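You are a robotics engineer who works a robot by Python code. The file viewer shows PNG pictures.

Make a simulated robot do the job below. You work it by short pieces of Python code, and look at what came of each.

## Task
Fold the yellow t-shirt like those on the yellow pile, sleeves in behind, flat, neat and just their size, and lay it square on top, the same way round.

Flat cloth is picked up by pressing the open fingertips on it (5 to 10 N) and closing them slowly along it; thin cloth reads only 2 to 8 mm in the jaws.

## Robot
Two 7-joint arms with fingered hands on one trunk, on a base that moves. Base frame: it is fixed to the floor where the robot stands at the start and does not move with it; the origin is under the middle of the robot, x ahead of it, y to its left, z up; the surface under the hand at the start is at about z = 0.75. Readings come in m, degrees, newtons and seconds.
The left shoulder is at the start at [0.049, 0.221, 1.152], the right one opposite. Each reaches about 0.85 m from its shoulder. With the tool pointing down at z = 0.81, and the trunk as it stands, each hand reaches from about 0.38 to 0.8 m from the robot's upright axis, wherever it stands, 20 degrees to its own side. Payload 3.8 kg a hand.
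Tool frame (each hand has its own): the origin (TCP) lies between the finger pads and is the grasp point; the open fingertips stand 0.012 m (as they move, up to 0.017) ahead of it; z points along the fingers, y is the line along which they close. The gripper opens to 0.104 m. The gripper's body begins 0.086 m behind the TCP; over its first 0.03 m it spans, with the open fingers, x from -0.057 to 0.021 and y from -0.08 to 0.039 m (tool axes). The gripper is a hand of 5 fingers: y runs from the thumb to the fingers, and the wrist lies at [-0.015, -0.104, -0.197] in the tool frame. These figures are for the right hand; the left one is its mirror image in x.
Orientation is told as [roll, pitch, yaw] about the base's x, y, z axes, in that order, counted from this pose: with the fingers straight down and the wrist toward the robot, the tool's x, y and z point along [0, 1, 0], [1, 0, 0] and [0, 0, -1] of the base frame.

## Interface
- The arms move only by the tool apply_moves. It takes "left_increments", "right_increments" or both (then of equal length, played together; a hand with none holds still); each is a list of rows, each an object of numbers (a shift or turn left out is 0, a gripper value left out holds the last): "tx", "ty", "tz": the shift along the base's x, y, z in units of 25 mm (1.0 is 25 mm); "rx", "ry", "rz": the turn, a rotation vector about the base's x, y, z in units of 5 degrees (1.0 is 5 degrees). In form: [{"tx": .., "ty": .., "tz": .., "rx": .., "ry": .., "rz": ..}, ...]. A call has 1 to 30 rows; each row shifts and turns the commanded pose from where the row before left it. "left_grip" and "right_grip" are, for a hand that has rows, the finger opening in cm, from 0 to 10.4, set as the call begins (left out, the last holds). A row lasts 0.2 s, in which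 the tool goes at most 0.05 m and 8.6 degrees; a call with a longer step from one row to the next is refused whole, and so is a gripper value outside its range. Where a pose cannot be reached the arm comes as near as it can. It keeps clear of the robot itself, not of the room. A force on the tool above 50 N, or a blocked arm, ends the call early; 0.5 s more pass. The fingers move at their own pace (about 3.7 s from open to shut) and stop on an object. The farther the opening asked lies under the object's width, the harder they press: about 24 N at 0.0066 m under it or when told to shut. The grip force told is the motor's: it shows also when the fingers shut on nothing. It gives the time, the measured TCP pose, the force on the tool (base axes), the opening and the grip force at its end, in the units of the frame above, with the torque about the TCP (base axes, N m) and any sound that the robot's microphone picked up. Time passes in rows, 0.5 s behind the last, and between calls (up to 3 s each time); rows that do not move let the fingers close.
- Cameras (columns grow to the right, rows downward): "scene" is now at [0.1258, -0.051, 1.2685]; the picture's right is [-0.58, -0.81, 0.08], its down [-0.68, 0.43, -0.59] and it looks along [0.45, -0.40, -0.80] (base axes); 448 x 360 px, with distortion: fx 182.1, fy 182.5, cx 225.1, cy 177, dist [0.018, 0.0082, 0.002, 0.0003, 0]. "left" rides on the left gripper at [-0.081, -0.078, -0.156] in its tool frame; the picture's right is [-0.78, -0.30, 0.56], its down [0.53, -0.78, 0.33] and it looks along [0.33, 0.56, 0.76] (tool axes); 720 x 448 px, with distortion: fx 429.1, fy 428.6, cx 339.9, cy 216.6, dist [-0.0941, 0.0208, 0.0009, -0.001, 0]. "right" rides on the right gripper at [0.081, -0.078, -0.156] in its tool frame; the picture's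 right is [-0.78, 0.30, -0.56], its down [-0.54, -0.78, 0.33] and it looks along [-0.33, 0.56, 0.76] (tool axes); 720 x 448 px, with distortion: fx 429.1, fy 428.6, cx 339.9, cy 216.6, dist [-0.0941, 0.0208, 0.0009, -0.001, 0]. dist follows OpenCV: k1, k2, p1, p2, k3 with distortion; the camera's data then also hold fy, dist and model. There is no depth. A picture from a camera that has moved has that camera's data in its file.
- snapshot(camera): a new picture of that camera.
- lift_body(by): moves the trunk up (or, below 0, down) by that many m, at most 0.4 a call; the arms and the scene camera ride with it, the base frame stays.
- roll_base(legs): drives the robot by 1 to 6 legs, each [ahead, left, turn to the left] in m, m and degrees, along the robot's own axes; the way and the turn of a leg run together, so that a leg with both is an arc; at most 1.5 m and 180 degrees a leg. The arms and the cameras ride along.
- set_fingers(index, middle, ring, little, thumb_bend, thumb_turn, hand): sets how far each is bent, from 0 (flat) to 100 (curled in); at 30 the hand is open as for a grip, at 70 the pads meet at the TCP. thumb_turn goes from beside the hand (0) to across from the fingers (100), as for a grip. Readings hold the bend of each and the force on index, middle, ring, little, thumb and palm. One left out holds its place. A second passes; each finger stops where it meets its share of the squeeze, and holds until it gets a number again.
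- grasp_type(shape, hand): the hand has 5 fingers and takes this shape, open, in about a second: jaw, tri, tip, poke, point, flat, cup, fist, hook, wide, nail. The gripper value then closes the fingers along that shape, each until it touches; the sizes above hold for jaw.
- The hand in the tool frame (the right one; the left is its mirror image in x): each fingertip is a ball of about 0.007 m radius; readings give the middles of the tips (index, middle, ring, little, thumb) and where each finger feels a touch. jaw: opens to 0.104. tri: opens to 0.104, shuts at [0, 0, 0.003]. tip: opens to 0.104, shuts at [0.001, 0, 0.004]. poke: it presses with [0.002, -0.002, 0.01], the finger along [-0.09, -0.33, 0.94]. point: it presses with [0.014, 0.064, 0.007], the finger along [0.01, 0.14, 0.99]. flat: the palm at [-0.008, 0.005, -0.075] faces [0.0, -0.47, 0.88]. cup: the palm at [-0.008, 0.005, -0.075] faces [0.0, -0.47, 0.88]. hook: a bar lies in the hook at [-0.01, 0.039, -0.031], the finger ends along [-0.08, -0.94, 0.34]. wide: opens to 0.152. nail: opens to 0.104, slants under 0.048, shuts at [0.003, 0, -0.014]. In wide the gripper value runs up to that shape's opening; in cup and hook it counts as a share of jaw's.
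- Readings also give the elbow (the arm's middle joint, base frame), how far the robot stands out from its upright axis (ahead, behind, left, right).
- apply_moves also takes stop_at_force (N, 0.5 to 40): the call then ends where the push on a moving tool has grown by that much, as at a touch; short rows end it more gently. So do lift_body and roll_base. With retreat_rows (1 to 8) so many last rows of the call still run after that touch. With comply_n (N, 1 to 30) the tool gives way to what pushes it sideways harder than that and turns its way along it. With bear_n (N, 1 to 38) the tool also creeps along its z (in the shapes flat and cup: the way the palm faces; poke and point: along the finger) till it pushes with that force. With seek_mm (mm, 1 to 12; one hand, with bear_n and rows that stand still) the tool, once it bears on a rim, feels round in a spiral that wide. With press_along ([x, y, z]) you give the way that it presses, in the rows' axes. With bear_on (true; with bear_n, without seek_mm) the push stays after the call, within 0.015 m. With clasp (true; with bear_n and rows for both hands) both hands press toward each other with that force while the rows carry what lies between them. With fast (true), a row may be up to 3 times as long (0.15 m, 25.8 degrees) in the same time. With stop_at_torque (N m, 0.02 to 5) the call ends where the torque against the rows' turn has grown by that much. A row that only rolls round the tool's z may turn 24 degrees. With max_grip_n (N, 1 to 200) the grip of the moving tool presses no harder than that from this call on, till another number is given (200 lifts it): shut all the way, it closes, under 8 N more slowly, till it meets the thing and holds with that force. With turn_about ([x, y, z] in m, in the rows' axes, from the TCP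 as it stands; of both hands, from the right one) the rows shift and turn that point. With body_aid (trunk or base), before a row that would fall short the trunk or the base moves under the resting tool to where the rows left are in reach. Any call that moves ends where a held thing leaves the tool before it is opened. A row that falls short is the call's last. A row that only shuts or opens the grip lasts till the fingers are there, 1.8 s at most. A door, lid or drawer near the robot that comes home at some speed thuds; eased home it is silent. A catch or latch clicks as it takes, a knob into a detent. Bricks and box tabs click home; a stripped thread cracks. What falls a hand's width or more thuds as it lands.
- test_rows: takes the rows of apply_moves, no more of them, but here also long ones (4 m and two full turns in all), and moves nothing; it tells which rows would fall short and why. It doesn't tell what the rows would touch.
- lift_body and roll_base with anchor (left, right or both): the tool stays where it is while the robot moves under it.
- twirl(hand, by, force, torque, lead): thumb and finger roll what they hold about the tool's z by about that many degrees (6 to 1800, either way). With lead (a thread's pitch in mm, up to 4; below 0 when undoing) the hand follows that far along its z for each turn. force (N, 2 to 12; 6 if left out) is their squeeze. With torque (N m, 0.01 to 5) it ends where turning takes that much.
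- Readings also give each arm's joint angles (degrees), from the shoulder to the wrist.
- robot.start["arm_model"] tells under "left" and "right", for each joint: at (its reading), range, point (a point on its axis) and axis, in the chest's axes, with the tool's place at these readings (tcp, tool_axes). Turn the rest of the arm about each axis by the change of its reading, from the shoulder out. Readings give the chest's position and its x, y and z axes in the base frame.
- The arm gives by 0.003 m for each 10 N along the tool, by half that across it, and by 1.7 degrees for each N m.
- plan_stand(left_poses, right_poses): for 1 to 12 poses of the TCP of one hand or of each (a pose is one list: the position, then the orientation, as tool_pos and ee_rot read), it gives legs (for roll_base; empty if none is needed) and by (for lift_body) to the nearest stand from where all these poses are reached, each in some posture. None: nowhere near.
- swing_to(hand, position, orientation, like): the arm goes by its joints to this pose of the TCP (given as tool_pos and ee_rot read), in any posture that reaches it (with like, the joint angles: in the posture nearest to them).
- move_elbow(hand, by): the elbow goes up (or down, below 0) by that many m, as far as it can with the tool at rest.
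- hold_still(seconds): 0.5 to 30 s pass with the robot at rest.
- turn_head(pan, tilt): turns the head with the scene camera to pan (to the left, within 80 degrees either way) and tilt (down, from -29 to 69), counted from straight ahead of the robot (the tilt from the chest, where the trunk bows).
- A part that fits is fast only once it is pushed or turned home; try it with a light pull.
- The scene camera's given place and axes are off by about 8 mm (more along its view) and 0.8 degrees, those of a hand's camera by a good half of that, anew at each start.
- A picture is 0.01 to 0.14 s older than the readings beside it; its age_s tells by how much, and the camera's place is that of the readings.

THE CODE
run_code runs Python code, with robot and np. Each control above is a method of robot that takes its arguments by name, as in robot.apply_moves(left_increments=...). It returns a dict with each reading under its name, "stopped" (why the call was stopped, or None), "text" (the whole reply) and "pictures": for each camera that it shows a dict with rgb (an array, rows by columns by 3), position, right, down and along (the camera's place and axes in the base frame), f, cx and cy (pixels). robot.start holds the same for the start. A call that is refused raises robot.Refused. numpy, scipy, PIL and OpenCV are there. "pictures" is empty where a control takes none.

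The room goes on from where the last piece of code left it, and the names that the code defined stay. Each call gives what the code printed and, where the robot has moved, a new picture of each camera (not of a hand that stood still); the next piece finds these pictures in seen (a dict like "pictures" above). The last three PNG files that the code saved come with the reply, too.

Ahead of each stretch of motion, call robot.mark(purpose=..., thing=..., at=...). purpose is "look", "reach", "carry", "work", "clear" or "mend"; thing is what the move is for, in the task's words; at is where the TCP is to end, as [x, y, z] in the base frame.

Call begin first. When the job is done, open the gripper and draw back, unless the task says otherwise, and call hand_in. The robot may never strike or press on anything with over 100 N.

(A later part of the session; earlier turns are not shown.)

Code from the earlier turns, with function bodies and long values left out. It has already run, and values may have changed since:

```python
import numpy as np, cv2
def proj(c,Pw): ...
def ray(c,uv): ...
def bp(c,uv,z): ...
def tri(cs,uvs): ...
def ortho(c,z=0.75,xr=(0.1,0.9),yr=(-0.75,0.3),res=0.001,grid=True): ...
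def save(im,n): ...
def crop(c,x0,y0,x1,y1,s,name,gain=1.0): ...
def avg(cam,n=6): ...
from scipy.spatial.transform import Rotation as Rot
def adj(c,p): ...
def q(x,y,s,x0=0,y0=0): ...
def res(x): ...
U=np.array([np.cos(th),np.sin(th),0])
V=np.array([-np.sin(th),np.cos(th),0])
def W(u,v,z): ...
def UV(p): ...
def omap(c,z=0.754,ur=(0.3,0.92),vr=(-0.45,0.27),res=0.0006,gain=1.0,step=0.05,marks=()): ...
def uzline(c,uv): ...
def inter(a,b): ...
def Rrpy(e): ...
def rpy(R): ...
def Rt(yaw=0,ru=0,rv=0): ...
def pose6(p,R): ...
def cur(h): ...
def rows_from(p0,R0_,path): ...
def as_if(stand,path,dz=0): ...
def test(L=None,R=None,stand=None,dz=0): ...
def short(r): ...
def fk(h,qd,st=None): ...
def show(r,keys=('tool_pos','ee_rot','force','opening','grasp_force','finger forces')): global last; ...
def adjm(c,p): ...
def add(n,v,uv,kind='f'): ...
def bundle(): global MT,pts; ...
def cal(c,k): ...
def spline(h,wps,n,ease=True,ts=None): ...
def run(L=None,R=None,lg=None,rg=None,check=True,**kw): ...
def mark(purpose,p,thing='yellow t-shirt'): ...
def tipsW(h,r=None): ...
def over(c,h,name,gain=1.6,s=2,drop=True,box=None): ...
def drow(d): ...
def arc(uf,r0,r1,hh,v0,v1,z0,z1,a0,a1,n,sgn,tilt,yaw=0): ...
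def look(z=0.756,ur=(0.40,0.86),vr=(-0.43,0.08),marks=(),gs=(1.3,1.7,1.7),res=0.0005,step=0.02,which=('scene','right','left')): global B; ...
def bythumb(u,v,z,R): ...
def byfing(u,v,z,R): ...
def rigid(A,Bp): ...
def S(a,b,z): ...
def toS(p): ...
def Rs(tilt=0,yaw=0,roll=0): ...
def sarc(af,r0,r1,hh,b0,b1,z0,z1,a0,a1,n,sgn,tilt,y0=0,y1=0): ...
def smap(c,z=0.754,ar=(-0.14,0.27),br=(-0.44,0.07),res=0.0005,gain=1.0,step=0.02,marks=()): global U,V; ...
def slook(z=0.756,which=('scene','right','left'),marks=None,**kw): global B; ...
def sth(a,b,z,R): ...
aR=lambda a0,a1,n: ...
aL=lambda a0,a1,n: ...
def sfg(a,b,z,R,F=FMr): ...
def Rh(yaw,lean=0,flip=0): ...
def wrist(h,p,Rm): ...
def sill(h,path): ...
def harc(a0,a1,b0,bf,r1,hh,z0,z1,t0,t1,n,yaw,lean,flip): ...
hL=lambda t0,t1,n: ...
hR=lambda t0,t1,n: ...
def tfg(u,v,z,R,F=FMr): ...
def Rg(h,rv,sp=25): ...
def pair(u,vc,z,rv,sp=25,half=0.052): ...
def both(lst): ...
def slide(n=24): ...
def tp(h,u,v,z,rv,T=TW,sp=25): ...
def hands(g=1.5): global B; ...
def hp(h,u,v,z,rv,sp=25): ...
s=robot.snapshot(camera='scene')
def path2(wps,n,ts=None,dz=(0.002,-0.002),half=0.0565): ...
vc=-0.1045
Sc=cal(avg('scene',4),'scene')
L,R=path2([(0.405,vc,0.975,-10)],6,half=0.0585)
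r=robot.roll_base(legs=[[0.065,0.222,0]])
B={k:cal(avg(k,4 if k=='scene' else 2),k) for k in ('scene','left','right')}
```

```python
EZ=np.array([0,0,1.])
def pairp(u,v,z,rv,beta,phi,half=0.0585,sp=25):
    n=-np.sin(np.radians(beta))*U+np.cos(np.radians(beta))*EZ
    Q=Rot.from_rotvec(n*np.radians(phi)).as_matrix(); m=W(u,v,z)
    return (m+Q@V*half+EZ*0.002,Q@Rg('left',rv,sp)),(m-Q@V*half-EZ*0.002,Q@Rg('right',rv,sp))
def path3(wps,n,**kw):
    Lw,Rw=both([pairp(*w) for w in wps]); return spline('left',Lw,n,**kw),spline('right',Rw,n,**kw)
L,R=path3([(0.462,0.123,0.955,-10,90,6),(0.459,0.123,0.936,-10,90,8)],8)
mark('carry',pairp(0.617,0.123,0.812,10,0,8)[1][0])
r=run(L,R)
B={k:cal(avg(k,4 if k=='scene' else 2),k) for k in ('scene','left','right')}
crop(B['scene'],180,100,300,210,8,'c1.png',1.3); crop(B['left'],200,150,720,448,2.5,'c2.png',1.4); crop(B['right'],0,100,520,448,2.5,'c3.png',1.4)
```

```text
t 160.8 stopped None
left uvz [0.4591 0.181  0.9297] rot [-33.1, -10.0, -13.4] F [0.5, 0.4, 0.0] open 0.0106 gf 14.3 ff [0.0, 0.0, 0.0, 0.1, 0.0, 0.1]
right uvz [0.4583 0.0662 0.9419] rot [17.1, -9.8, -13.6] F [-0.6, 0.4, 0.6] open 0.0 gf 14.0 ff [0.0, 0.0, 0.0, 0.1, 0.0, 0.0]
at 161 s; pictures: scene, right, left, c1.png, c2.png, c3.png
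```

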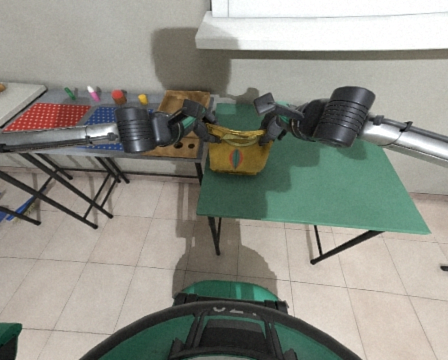

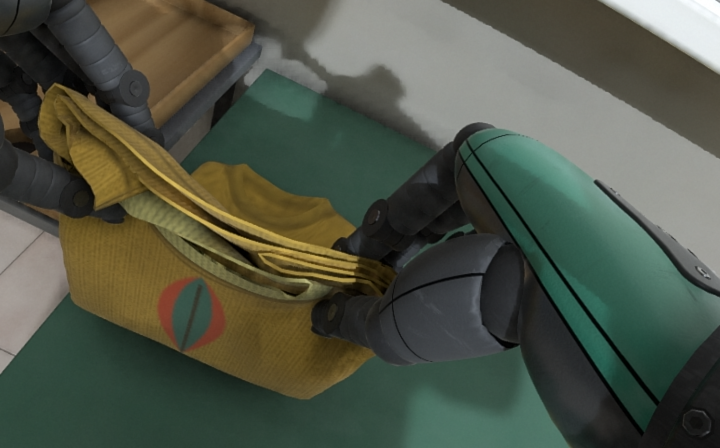

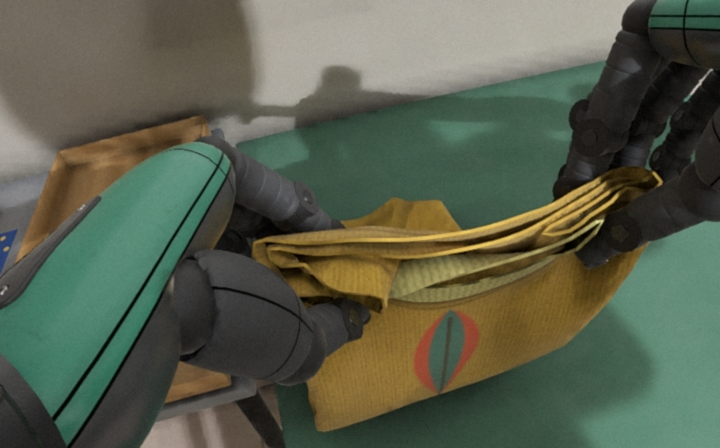

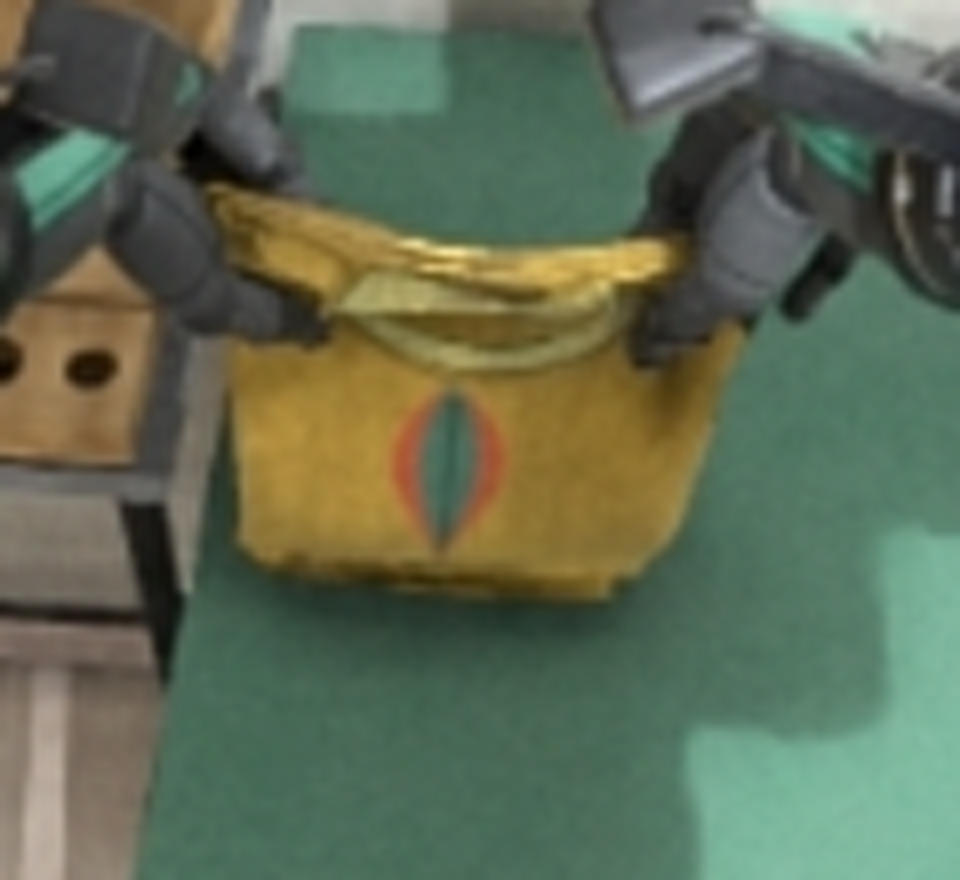

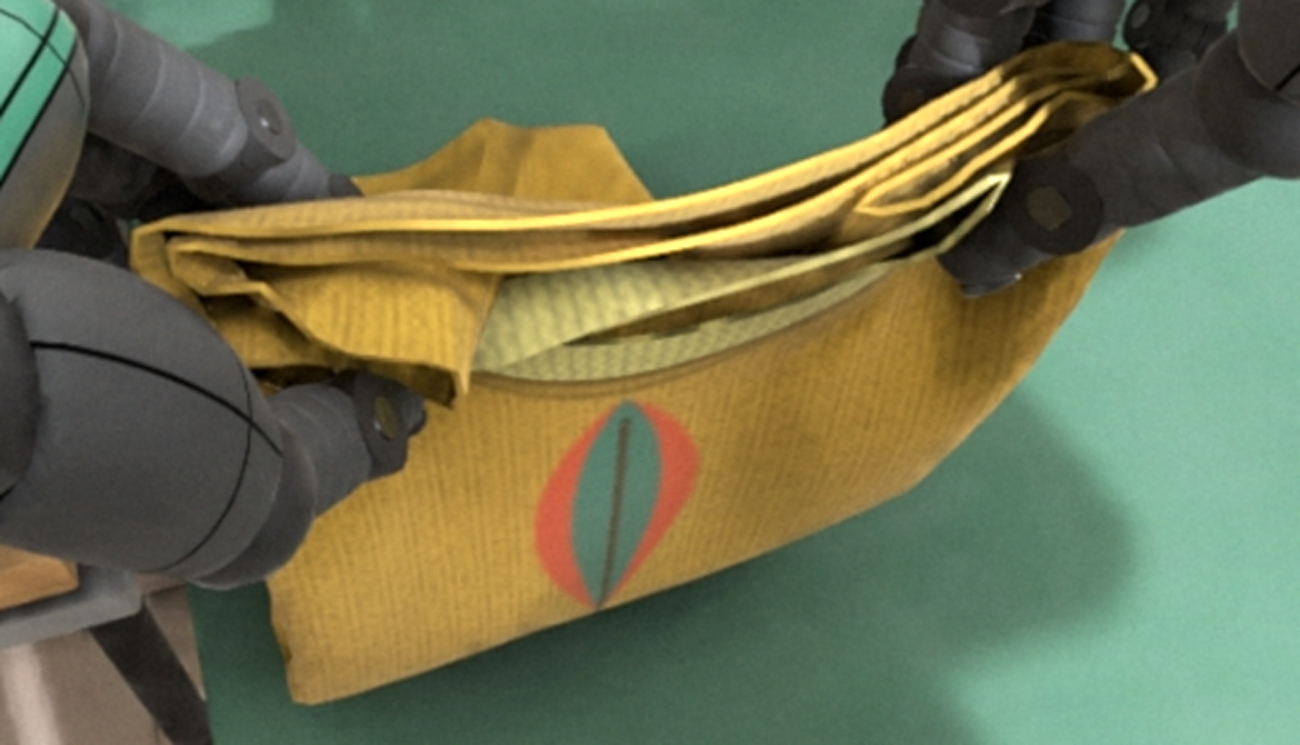

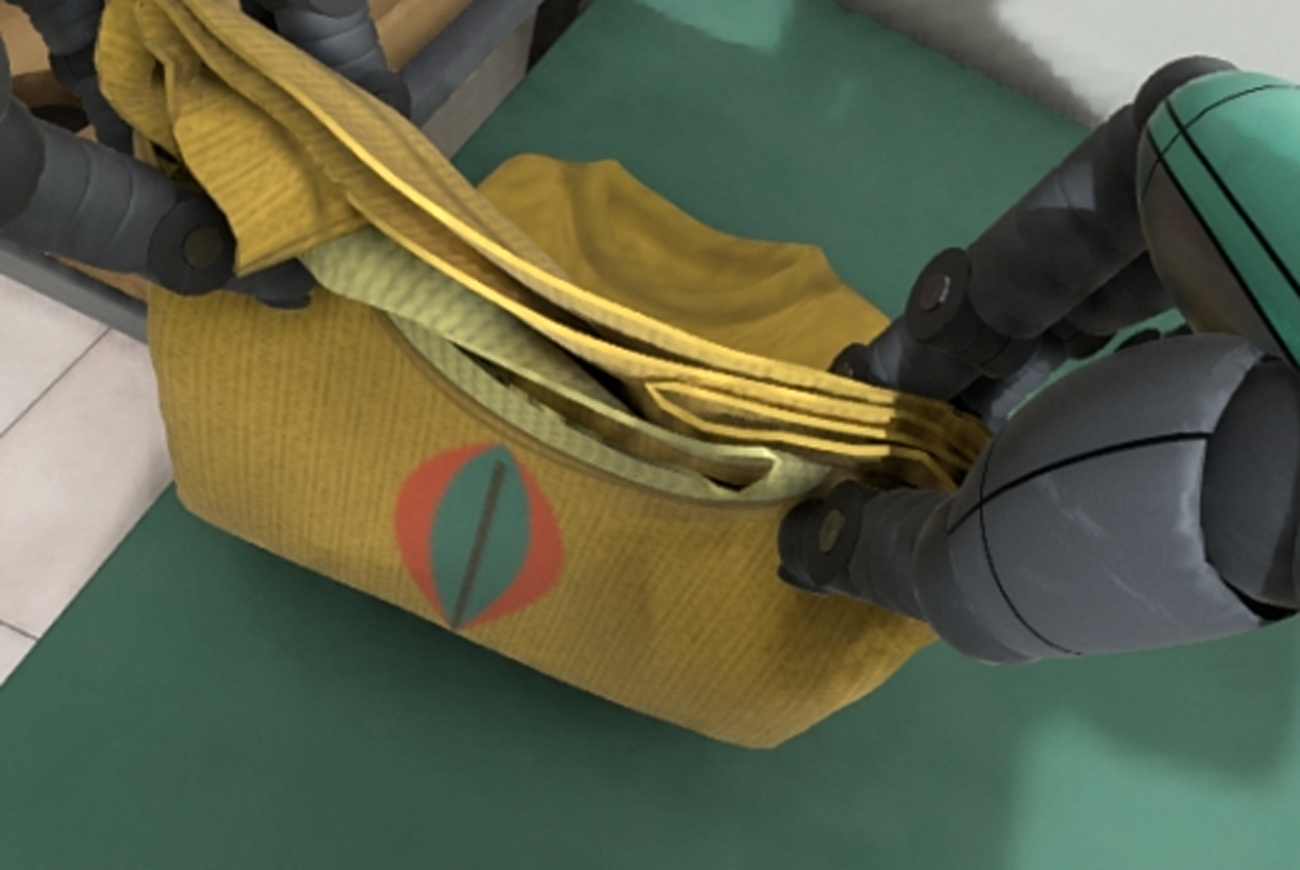

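```python
for n,a,b,c_ in [('BL',(297,702),(181,500),(238,545)),('BR',(920,485),(770,748),(650,568)),('leafB',(598,608),(455,630),(441,552)),('leafT',(628,402),(502,445),(455,392))]:
    p,e=tri([B['left'],B['right'],B['scene']],[q(*a,2.5,200,150),q(*b,2.5,0,100),q(*c_,8,180,100)]); print(n,UV(p).round(4),np.round(e,4))
p,e=tri([B['left'],B['right']],[q(488,120,2.5,200,150),q(820,247,2.5,0,100)]); print('pile collar R',UV(p).round(4),e)
```

```text
BL [0.4512 0.2118 0.8142] [0.0011 0.001  0.0007]
BR [0.446  0.0493 0.8305] [0.0042 0.0036 0.0067]
leafB [0.4485 0.1327 0.8205] [0.001  0.0005 0.0006]
leafT [0.4554 0.1312 0.904 ] [0.0005 0.0011 0.0011]
pile collar R [0.6626 0.0847 0.7839] [0.0012033635685282178, 0.0012033635685280077]
at 161 s; pictures: none, as the robot has not moved
```

```python
L,R=path3([(0.466,0.120,0.922,-9,88,8),(0.510,0.1195,0.910,-4,72,8),(0.555,0.1195,0.881,1,50,8),(0.587,0.1195,0.846,6,28,8),(0.603,0.1195,0.824,9,14,8)],20)
print(sill('right',R)[-5:],sill('left',L)[-5:])
r=run(L,R)
look(z=0.80,ur=(0.42,0.72),vr=(-0.02,0.27),res=0.0003,which=('scene','left','right'),gs=(1.3,1.5,1.5))
crop(B['scene'],180,100,300,210,8,'c1.png',1.3)
```

```text
[0.165 0.156 0.15  0.144 0.14 ] [0.205 0.197 0.191 0.186 0.182]
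t 165.8 stopped None
left uvz [0.5952 0.177  0.8241] rot [-27.2, 9.1, -7.8] F [-0.3, 0.5, 0.6] open 0.0106 gf 13.5 ff [0.1, 0.0, 0.1, 0.1, 0.0, 0.1]
right uvz [0.611  0.0616 0.8246] rot [22.9, 8.9, -7.3] F [-1.0, 1.1, 0.6] open 0.0 gf 14.9 ff [0.0, 0.0, 0.0, 0.0, 0.1, 0.0]
at 166 s; pictures: scene, right, left, m_left.png, m_right.png, c1.png
```

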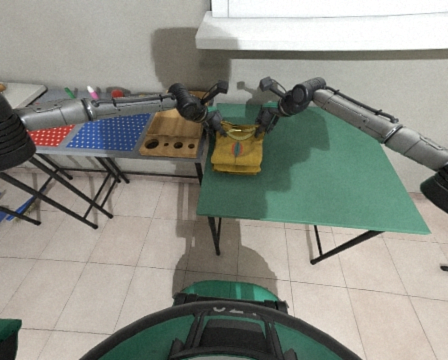

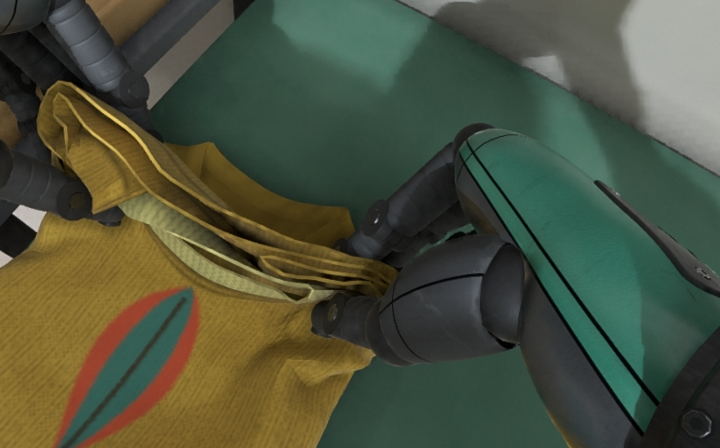

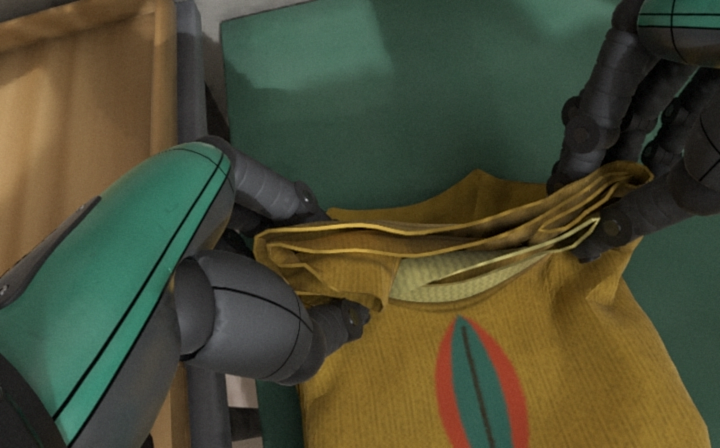

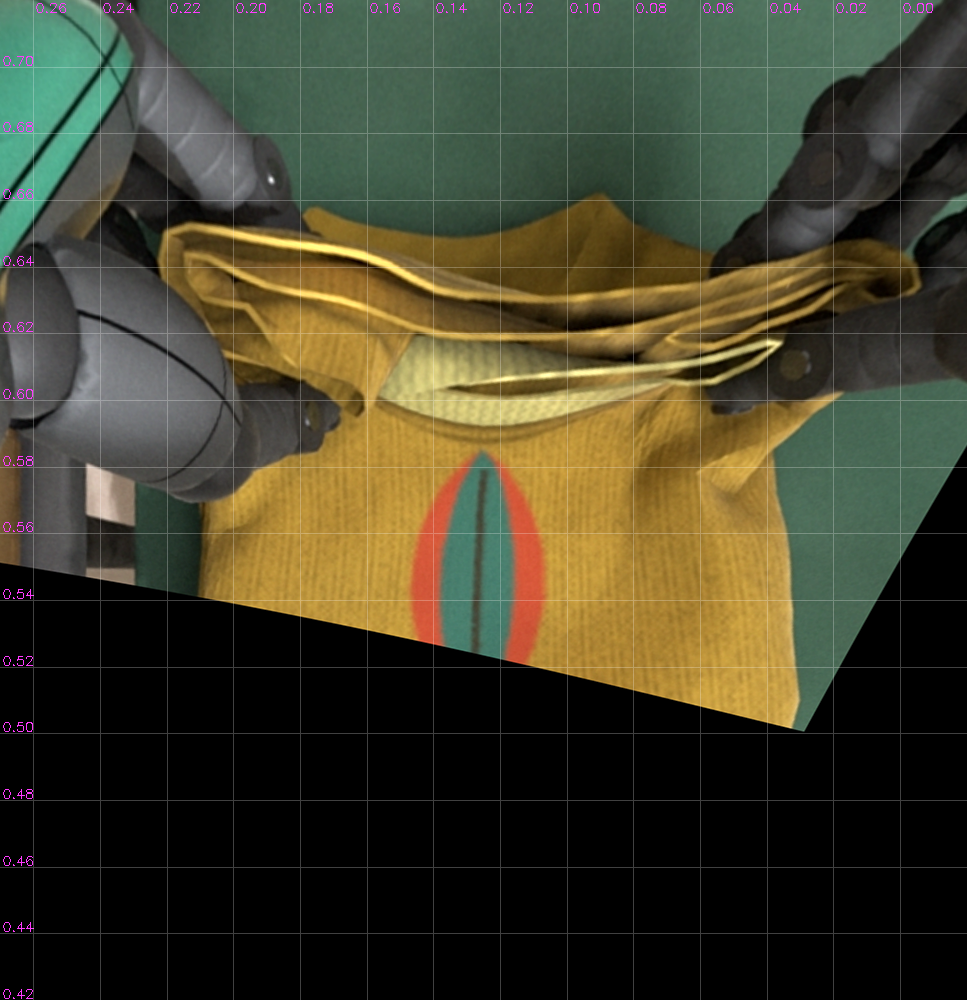

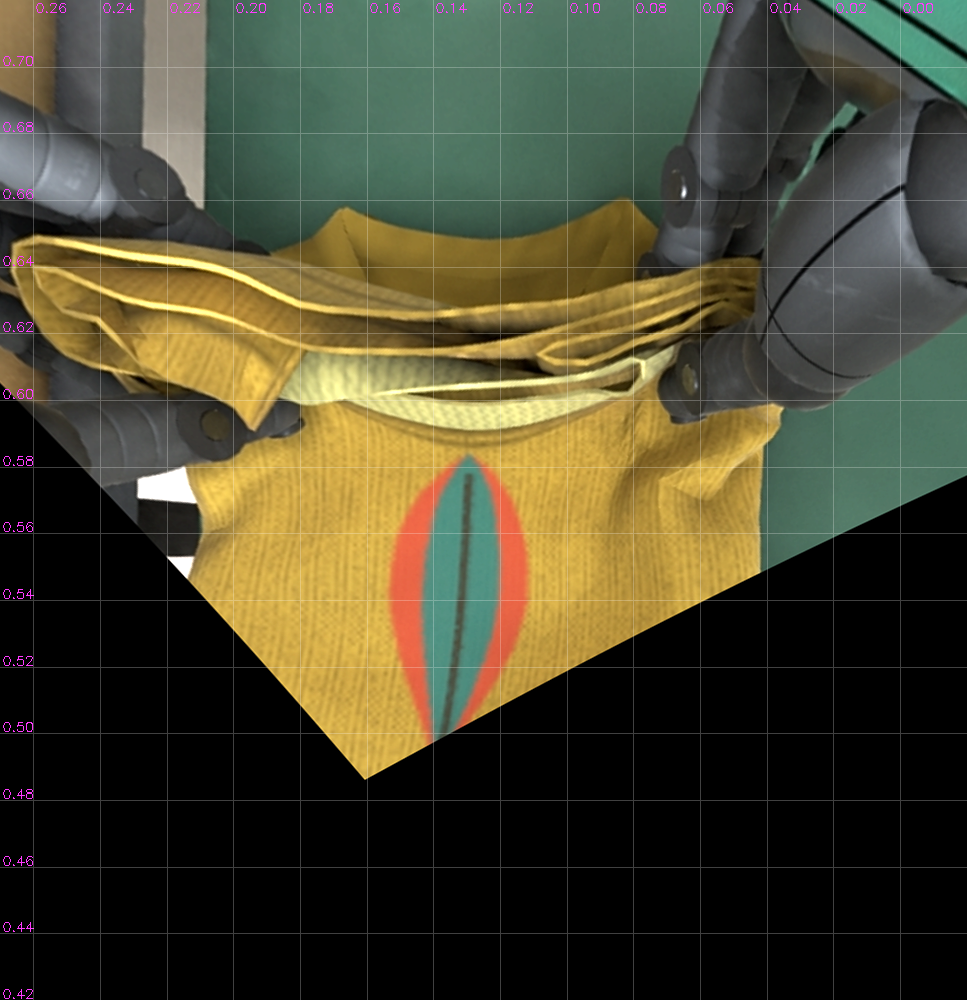

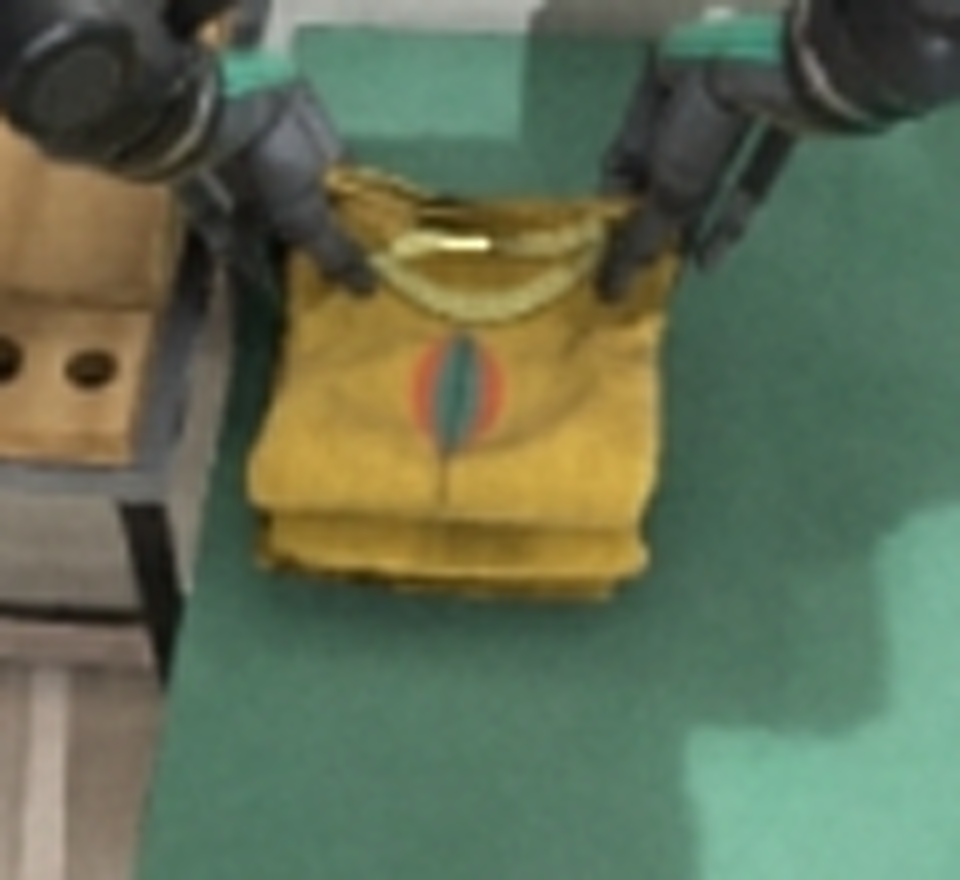

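```python
Sc=cal(avg('scene',10),'scene')
for n,xy in dict(foldL=(255,500),foldM=(445,521),foldR=(635,528),pileM=(445,578),leafB=(447,455),leafT=(462,333),stem=(443,500)).items():
    print(n,[UV(bp(Sc,[q(*xy,8,180,100)],z)[0]).round(3)[:2] for z in (0.783,0.795,0.81)])
p,e=tri([B['left'],B['right'],Sc],[(459,317),(191,288),q(462,333,8,180,100)]); print('leafT',UV(p).round(4),e)
p,e=tri([B['right'],Sc],[(57,449),q(447,455,8,180,100)]); print('leafB',UV(p).round(4),e)
save(omap(Sc,z=0.797,ur=(0.42,0.72),vr=(-0.02,0.27),res=0.0003,gain=1.3,step=0.02),'m1.png')
```

```text
foldL [array([0.501, 0.214]), array([0.491, 0.212]), array([0.479, 0.209])]
foldM [array([0.495, 0.132]), array([0.485, 0.132]), array([0.473, 0.132])]
foldR [array([0.497, 0.051]), array([0.487, 0.053]), array([0.475, 0.056])]
pileM [array([0.465, 0.13 ]), array([0.456, 0.13 ]), array([0.445, 0.13 ])]
leafB [array([0.532, 0.132]), array([0.521, 0.132]), array([0.508, 0.132])]
leafT [array([0.608, 0.129]), array([0.595, 0.129]), array([0.58 , 0.129])]
stem [array([0.506, 0.133]), array([0.496, 0.133]), array([0.484, 0.133])]
leafT [0.5822 0.1277 0.807 ] [0.0001742079876839624, 0.0012219333974948423, 0.0013641651238143597]
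leafB [0.5028 0.1327 0.8164] [0.0003837918568575626, 0.00038379185685768986]
at 166 s; pictures: m1.png
```

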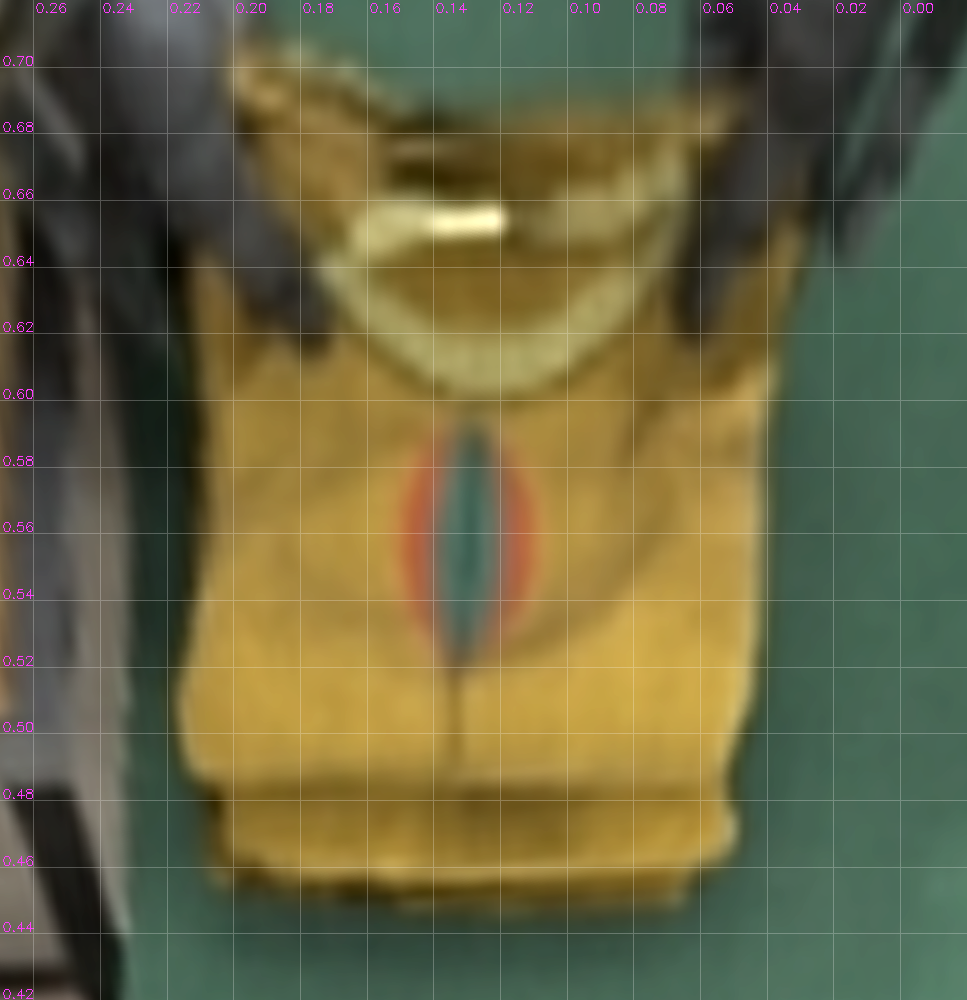

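```python
L,R=path3([(0.596,0.1195,0.819,12,8,7),(0.594,0.1195,0.814,16,0,7)],5)
print(sill('right',R),sill('left',L))
mark('carry',R[-1][0])
r=run(L,R)
Sc=cal(avg('scene',10),'scene')
save(omap(Sc,z=0.797,ur=(0.42,0.72),vr=(-0.02,0.27),res=0.0003,gain=1.3,step=0.02),'m1.png')
for h in ('left','right'): print(UV(tipsW(h)).round(3))
```

```text
[0.141 0.141 0.139 0.134 0.13 ] [0.181 0.179 0.175 0.17  0.166]
t 167.2 stopped None
left uvz [0.5869 0.1774 0.8163] rot [-25.0, 16.0, -7.7] F [0.3, 0.3, 2.1] open 0.0106 gf 14.0 ff [0.0, 0.0, 0.1, 0.1, 0.0, 0.0]
right uvz [0.6017 0.0614 0.8121] rot [24.9, 16.3, -8.0] F [-0.1, 1.5, 2.3] open 0.0 gf 13.9 ff [0.1, 0.0, 0.0, 0.0, 0.0, 0.0]
[[0.6   0.171 0.813]
 [0.596 0.187 0.805]
 [0.589 0.203 0.802]
 [0.59  0.223 0.807]
 [0.581 0.175 0.818]]
[[0.605 0.071 0.809]
 [0.606 0.053 0.802]
 [0.6   0.037 0.8  ]
 [0.607 0.017 0.804]
 [0.588 0.061 0.811]]
at 173 s; pictures: scene, right, left, m1.png
```

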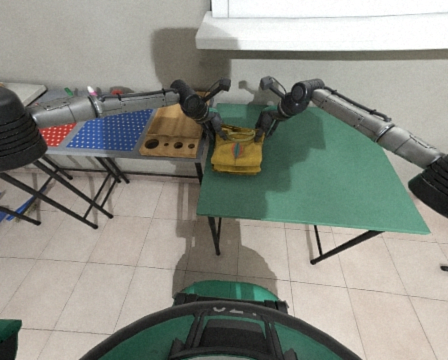

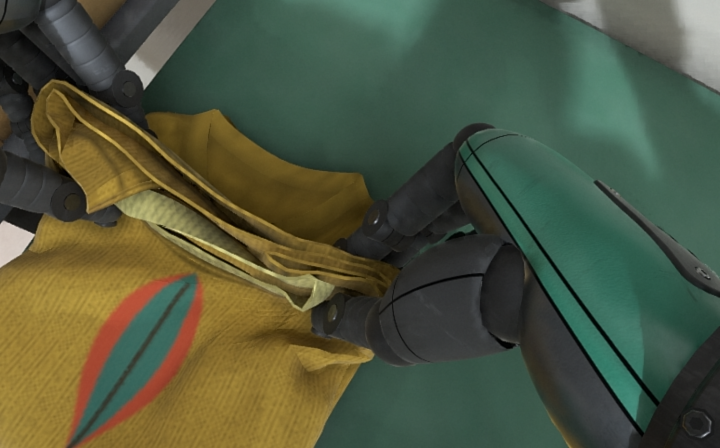

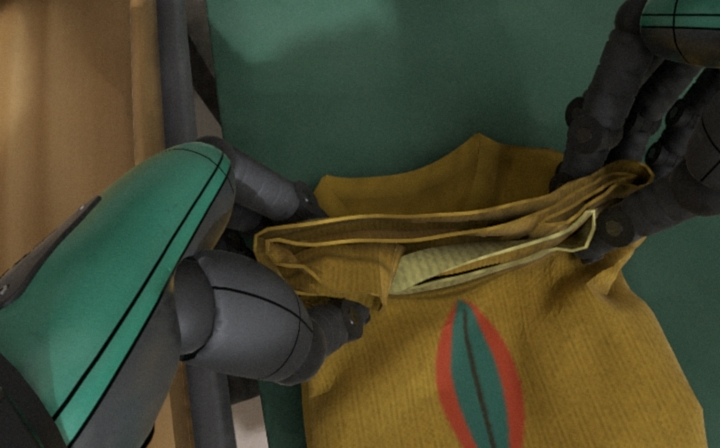

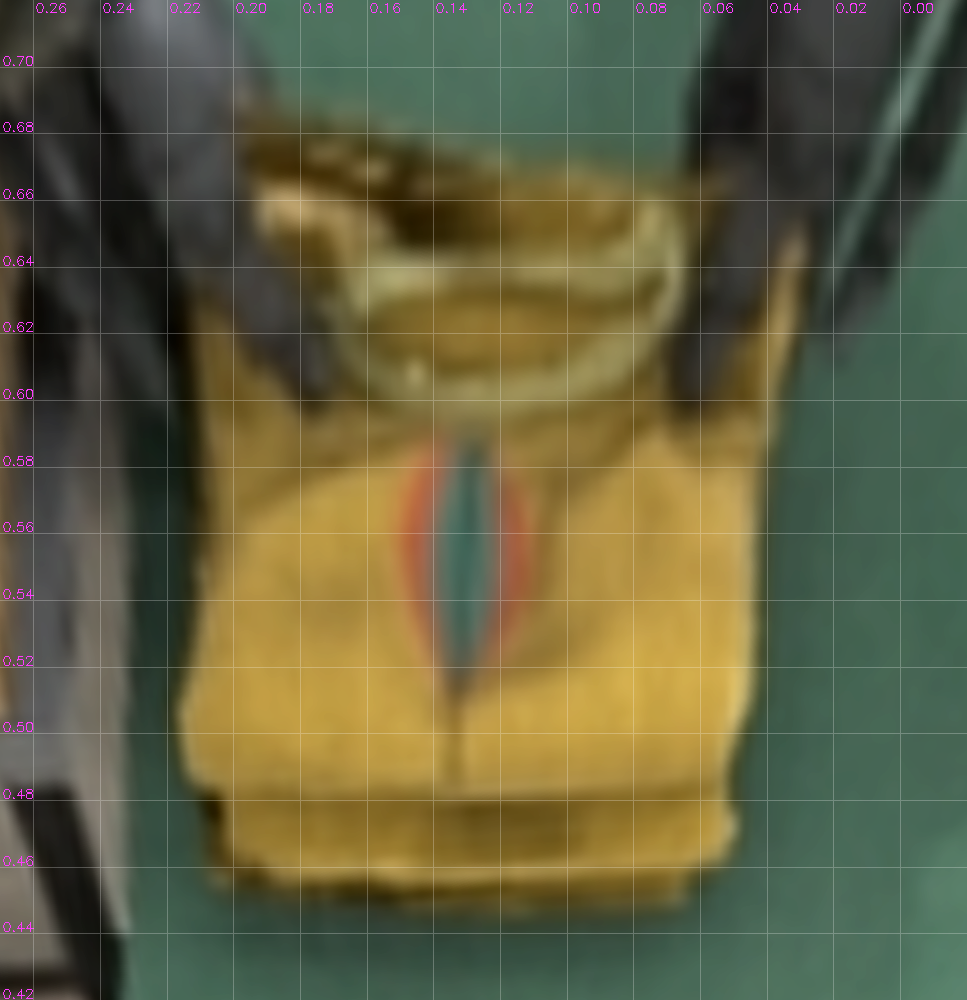

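```python
for h in ('left','right'):
    print(h, np.round(UV(cur(h)[0]),4)); print(np.round(tipsW(h),4))
for cam in ('scene','left','right'):
    c=avg(cam,3)
    from PIL import Image
    im=c['rgb']
    Image.fromarray(np.clip(im,0,255).astype(np.uint8)).resize((im.shape[1]*2,im.shape[0]*2)).save(f'now_{cam}.png')
```

```text
left [0.5869 0.1774 0.8163]
[[0.6238 0.0109 0.8129]
 [0.6239 0.0278 0.8053]
 [0.6213 0.0449 0.8021]
 [0.627  0.0637 0.8072]
 [0.6062 0.0196 0.8176]]
right [0.6017 0.0614 0.8121]
[[ 0.6025 -0.087   0.8087]
 [ 0.5994 -0.1041  0.8016]
 [ 0.5898 -0.1188  0.7999]
 [ 0.5914 -0.1394  0.8042]
 [ 0.5838 -0.0917  0.8113]]
at 176 s; pictures: now_scene.png, now_left.png, now_right.png
```

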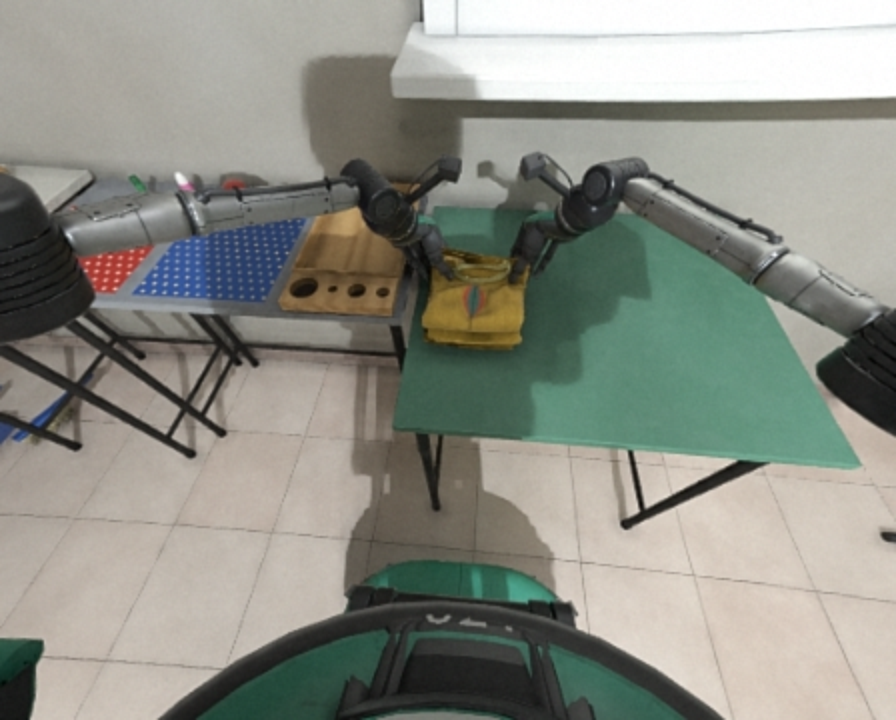

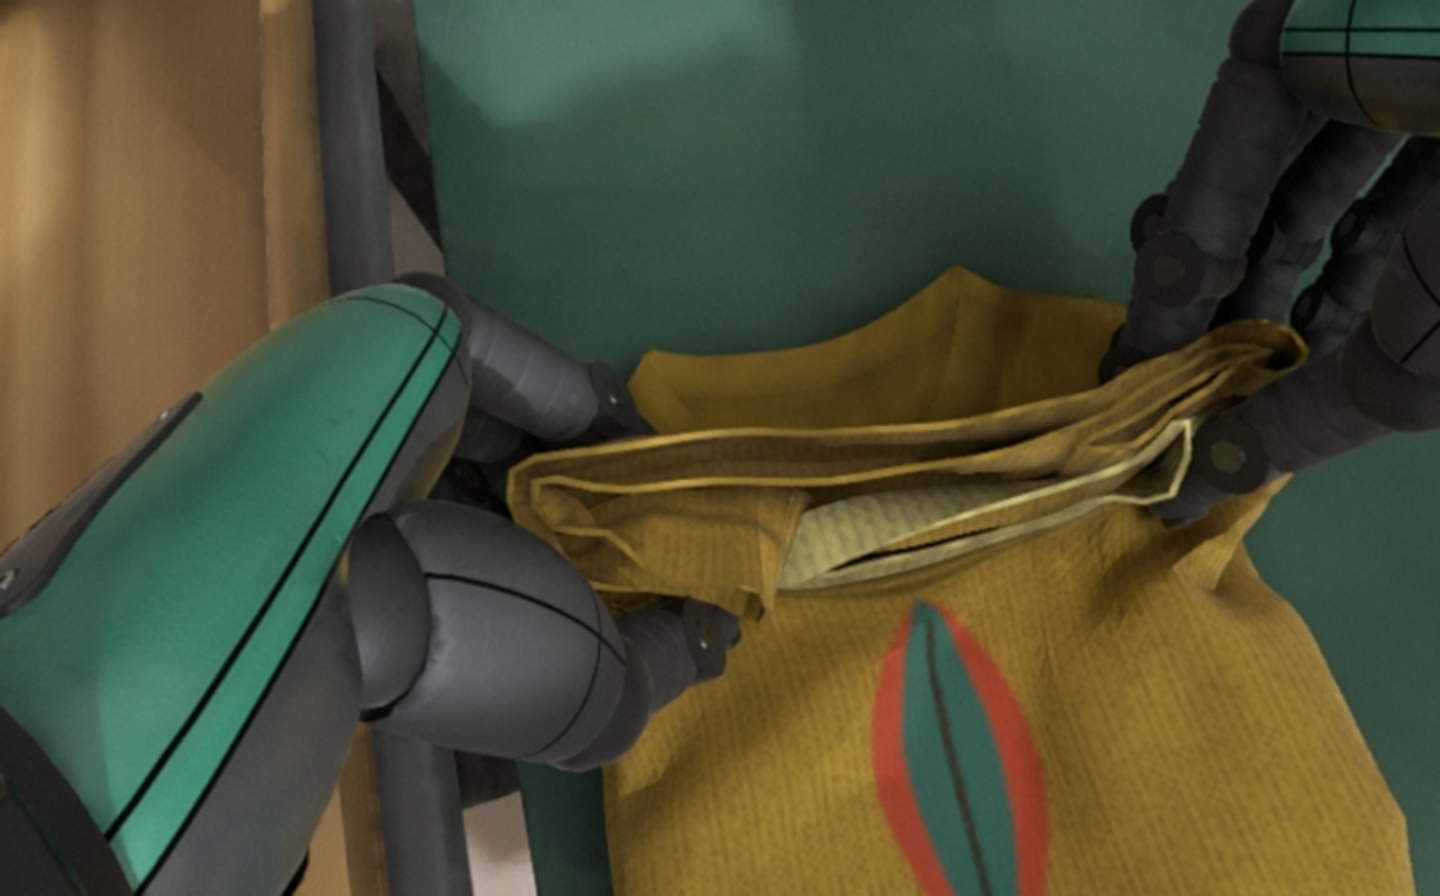

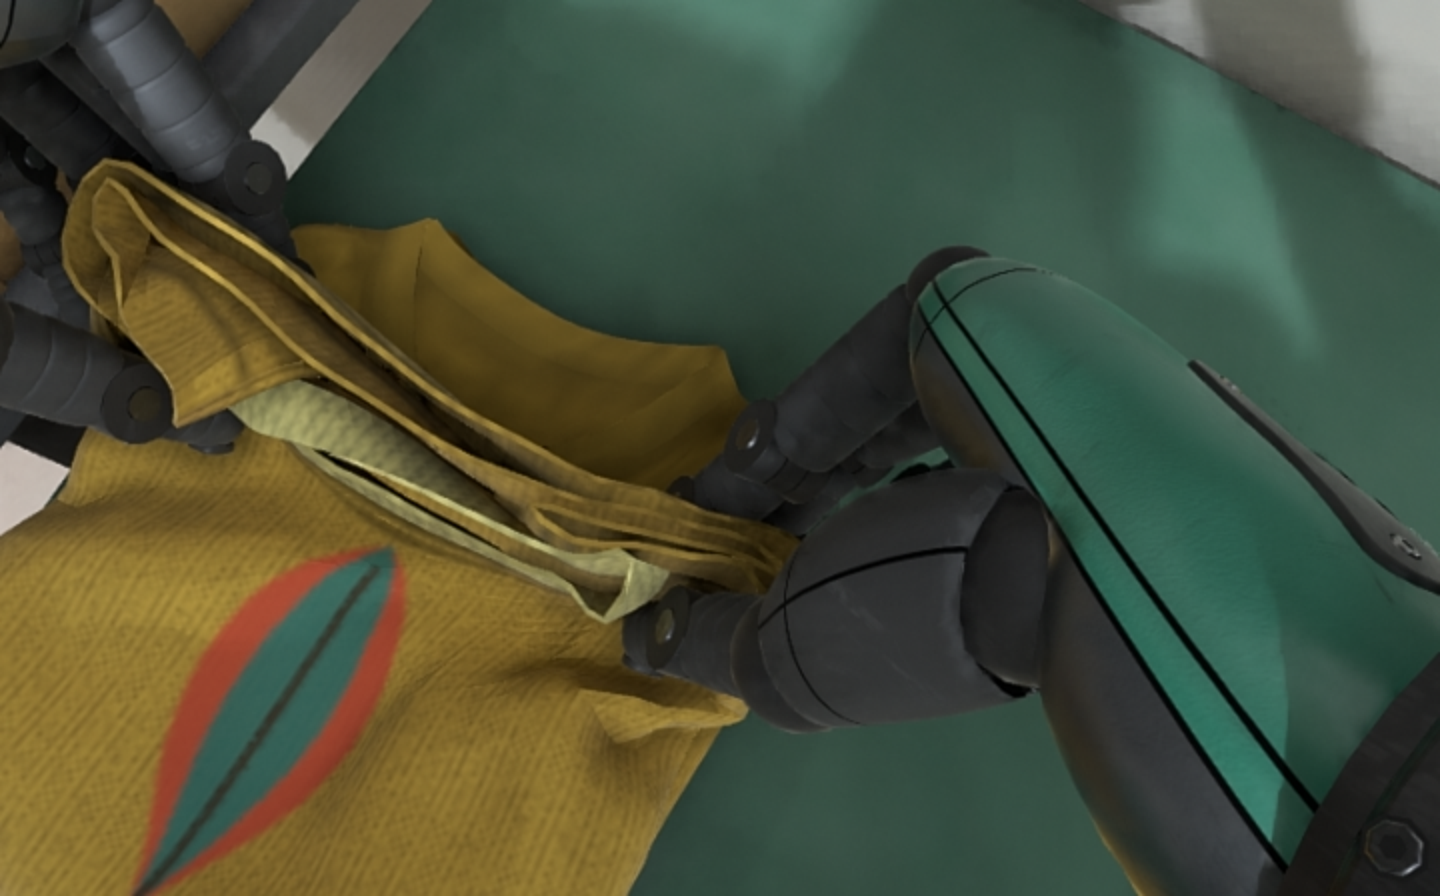

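```python
wps=[(0.600,0.1195,0.8205,14,0,7),(0.630,0.1195,0.826,0,0,6),(0.680,0.1195,0.832,-14,0,4)]
L,R=path3(wps,15,ease=False,ts=np.array([0,0.4,1.8,3.0])/3.0)
print(sill('left',L),sill('right',R))
for h,P in (('left',L),('right',R)):
    for i in (1,4,8,11,14):
        p,Rm=P[i]; o=min(0.06,0.012+0.028*0.2*(i+1))
        sx=1 if h=='right' else -1
        th=p+Rm@np.array([0,-o/2-0.008,0.003]); rg=p+Rm@np.array([-0.028*sx,o/2+0.008,0.0])
        print(h,i,np.round(UV(th),3),np.round(UV(rg),3))
mark('clear',L[-1][0])
r=run(L,R,lg=6.0,rg=6.0)
```

```text
[0.166 0.166 0.169 0.171 0.174 0.176 0.178 0.179 0.18  0.181 0.181 0.18
 0.178 0.175 0.172] [0.129 0.129 0.133 0.137 0.14  0.143 0.146 0.148 0.15  0.153 0.155 0.155
 0.156 0.155 0.155]
left 1 [0.573 0.174 0.825] [0.606 0.205 0.806]
left 4 [0.576 0.173 0.827] [0.627 0.206 0.81 ]
left 8 [0.586 0.172 0.825] [0.659 0.207 0.816]
left 11 [0.609 0.173 0.824] [0.683 0.206 0.824]
left 14 [0.64  0.174 0.822] [0.714 0.206 0.832]
right 1 [0.587 0.06  0.821] [0.626 0.038 0.802]
right 4 [0.59  0.059 0.823] [0.646 0.039 0.806]
right 8 [0.598 0.059 0.821] [0.677 0.04  0.812]
right 11 [0.62  0.059 0.82 ] [0.698 0.039 0.82 ]
right 14 [0.648 0.06  0.818] [0.725 0.039 0.828]
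t 179.0 stopped None
left uvz [0.6763 0.1783 0.8338] rot [-24.9, -13.9, -11.0] F [0.7, 0.3, 0.0] open 0.06 gf 0.0 ff [0.1, 0.0, 0.0, 0.0, 0.0, 0.0]
right uvz [0.6835 0.0605 0.8294] rot [25.0, -14.0, -10.6] F [-1.1, 0.6, 1.2] open 0.06 gf 0.0 ff [0.0, 0.0, 0.0, 0.0, 0.0, 0.0]
at 179 s; pictures: scene, right, left
```

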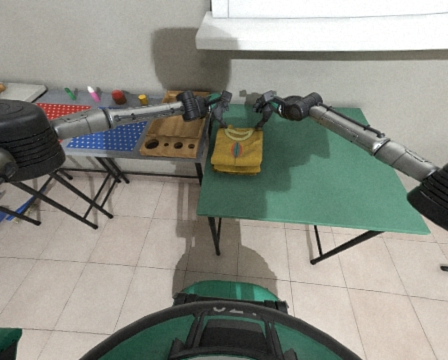

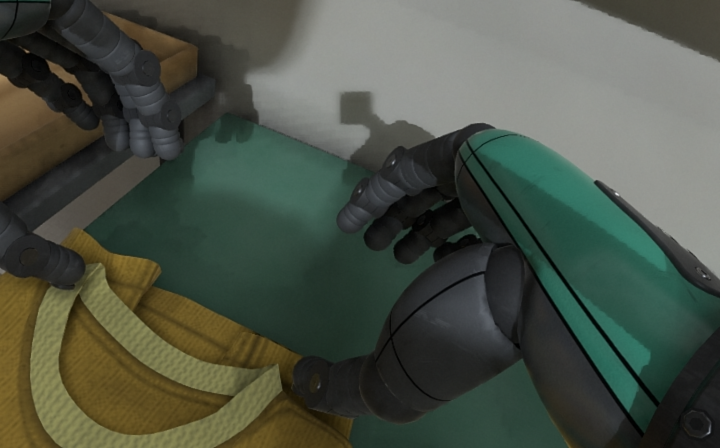

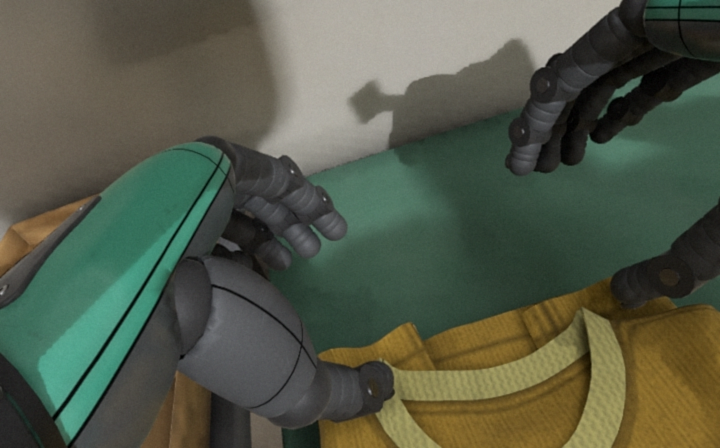

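```python
look(z=0.806,ur=(0.44,0.74),vr=(-0.02,0.28),res=0.0004,gs=(1.4,1.6,1.6))
```

```text
at 179 s; pictures: m_scene.png, m_right.png, m_left.png
```

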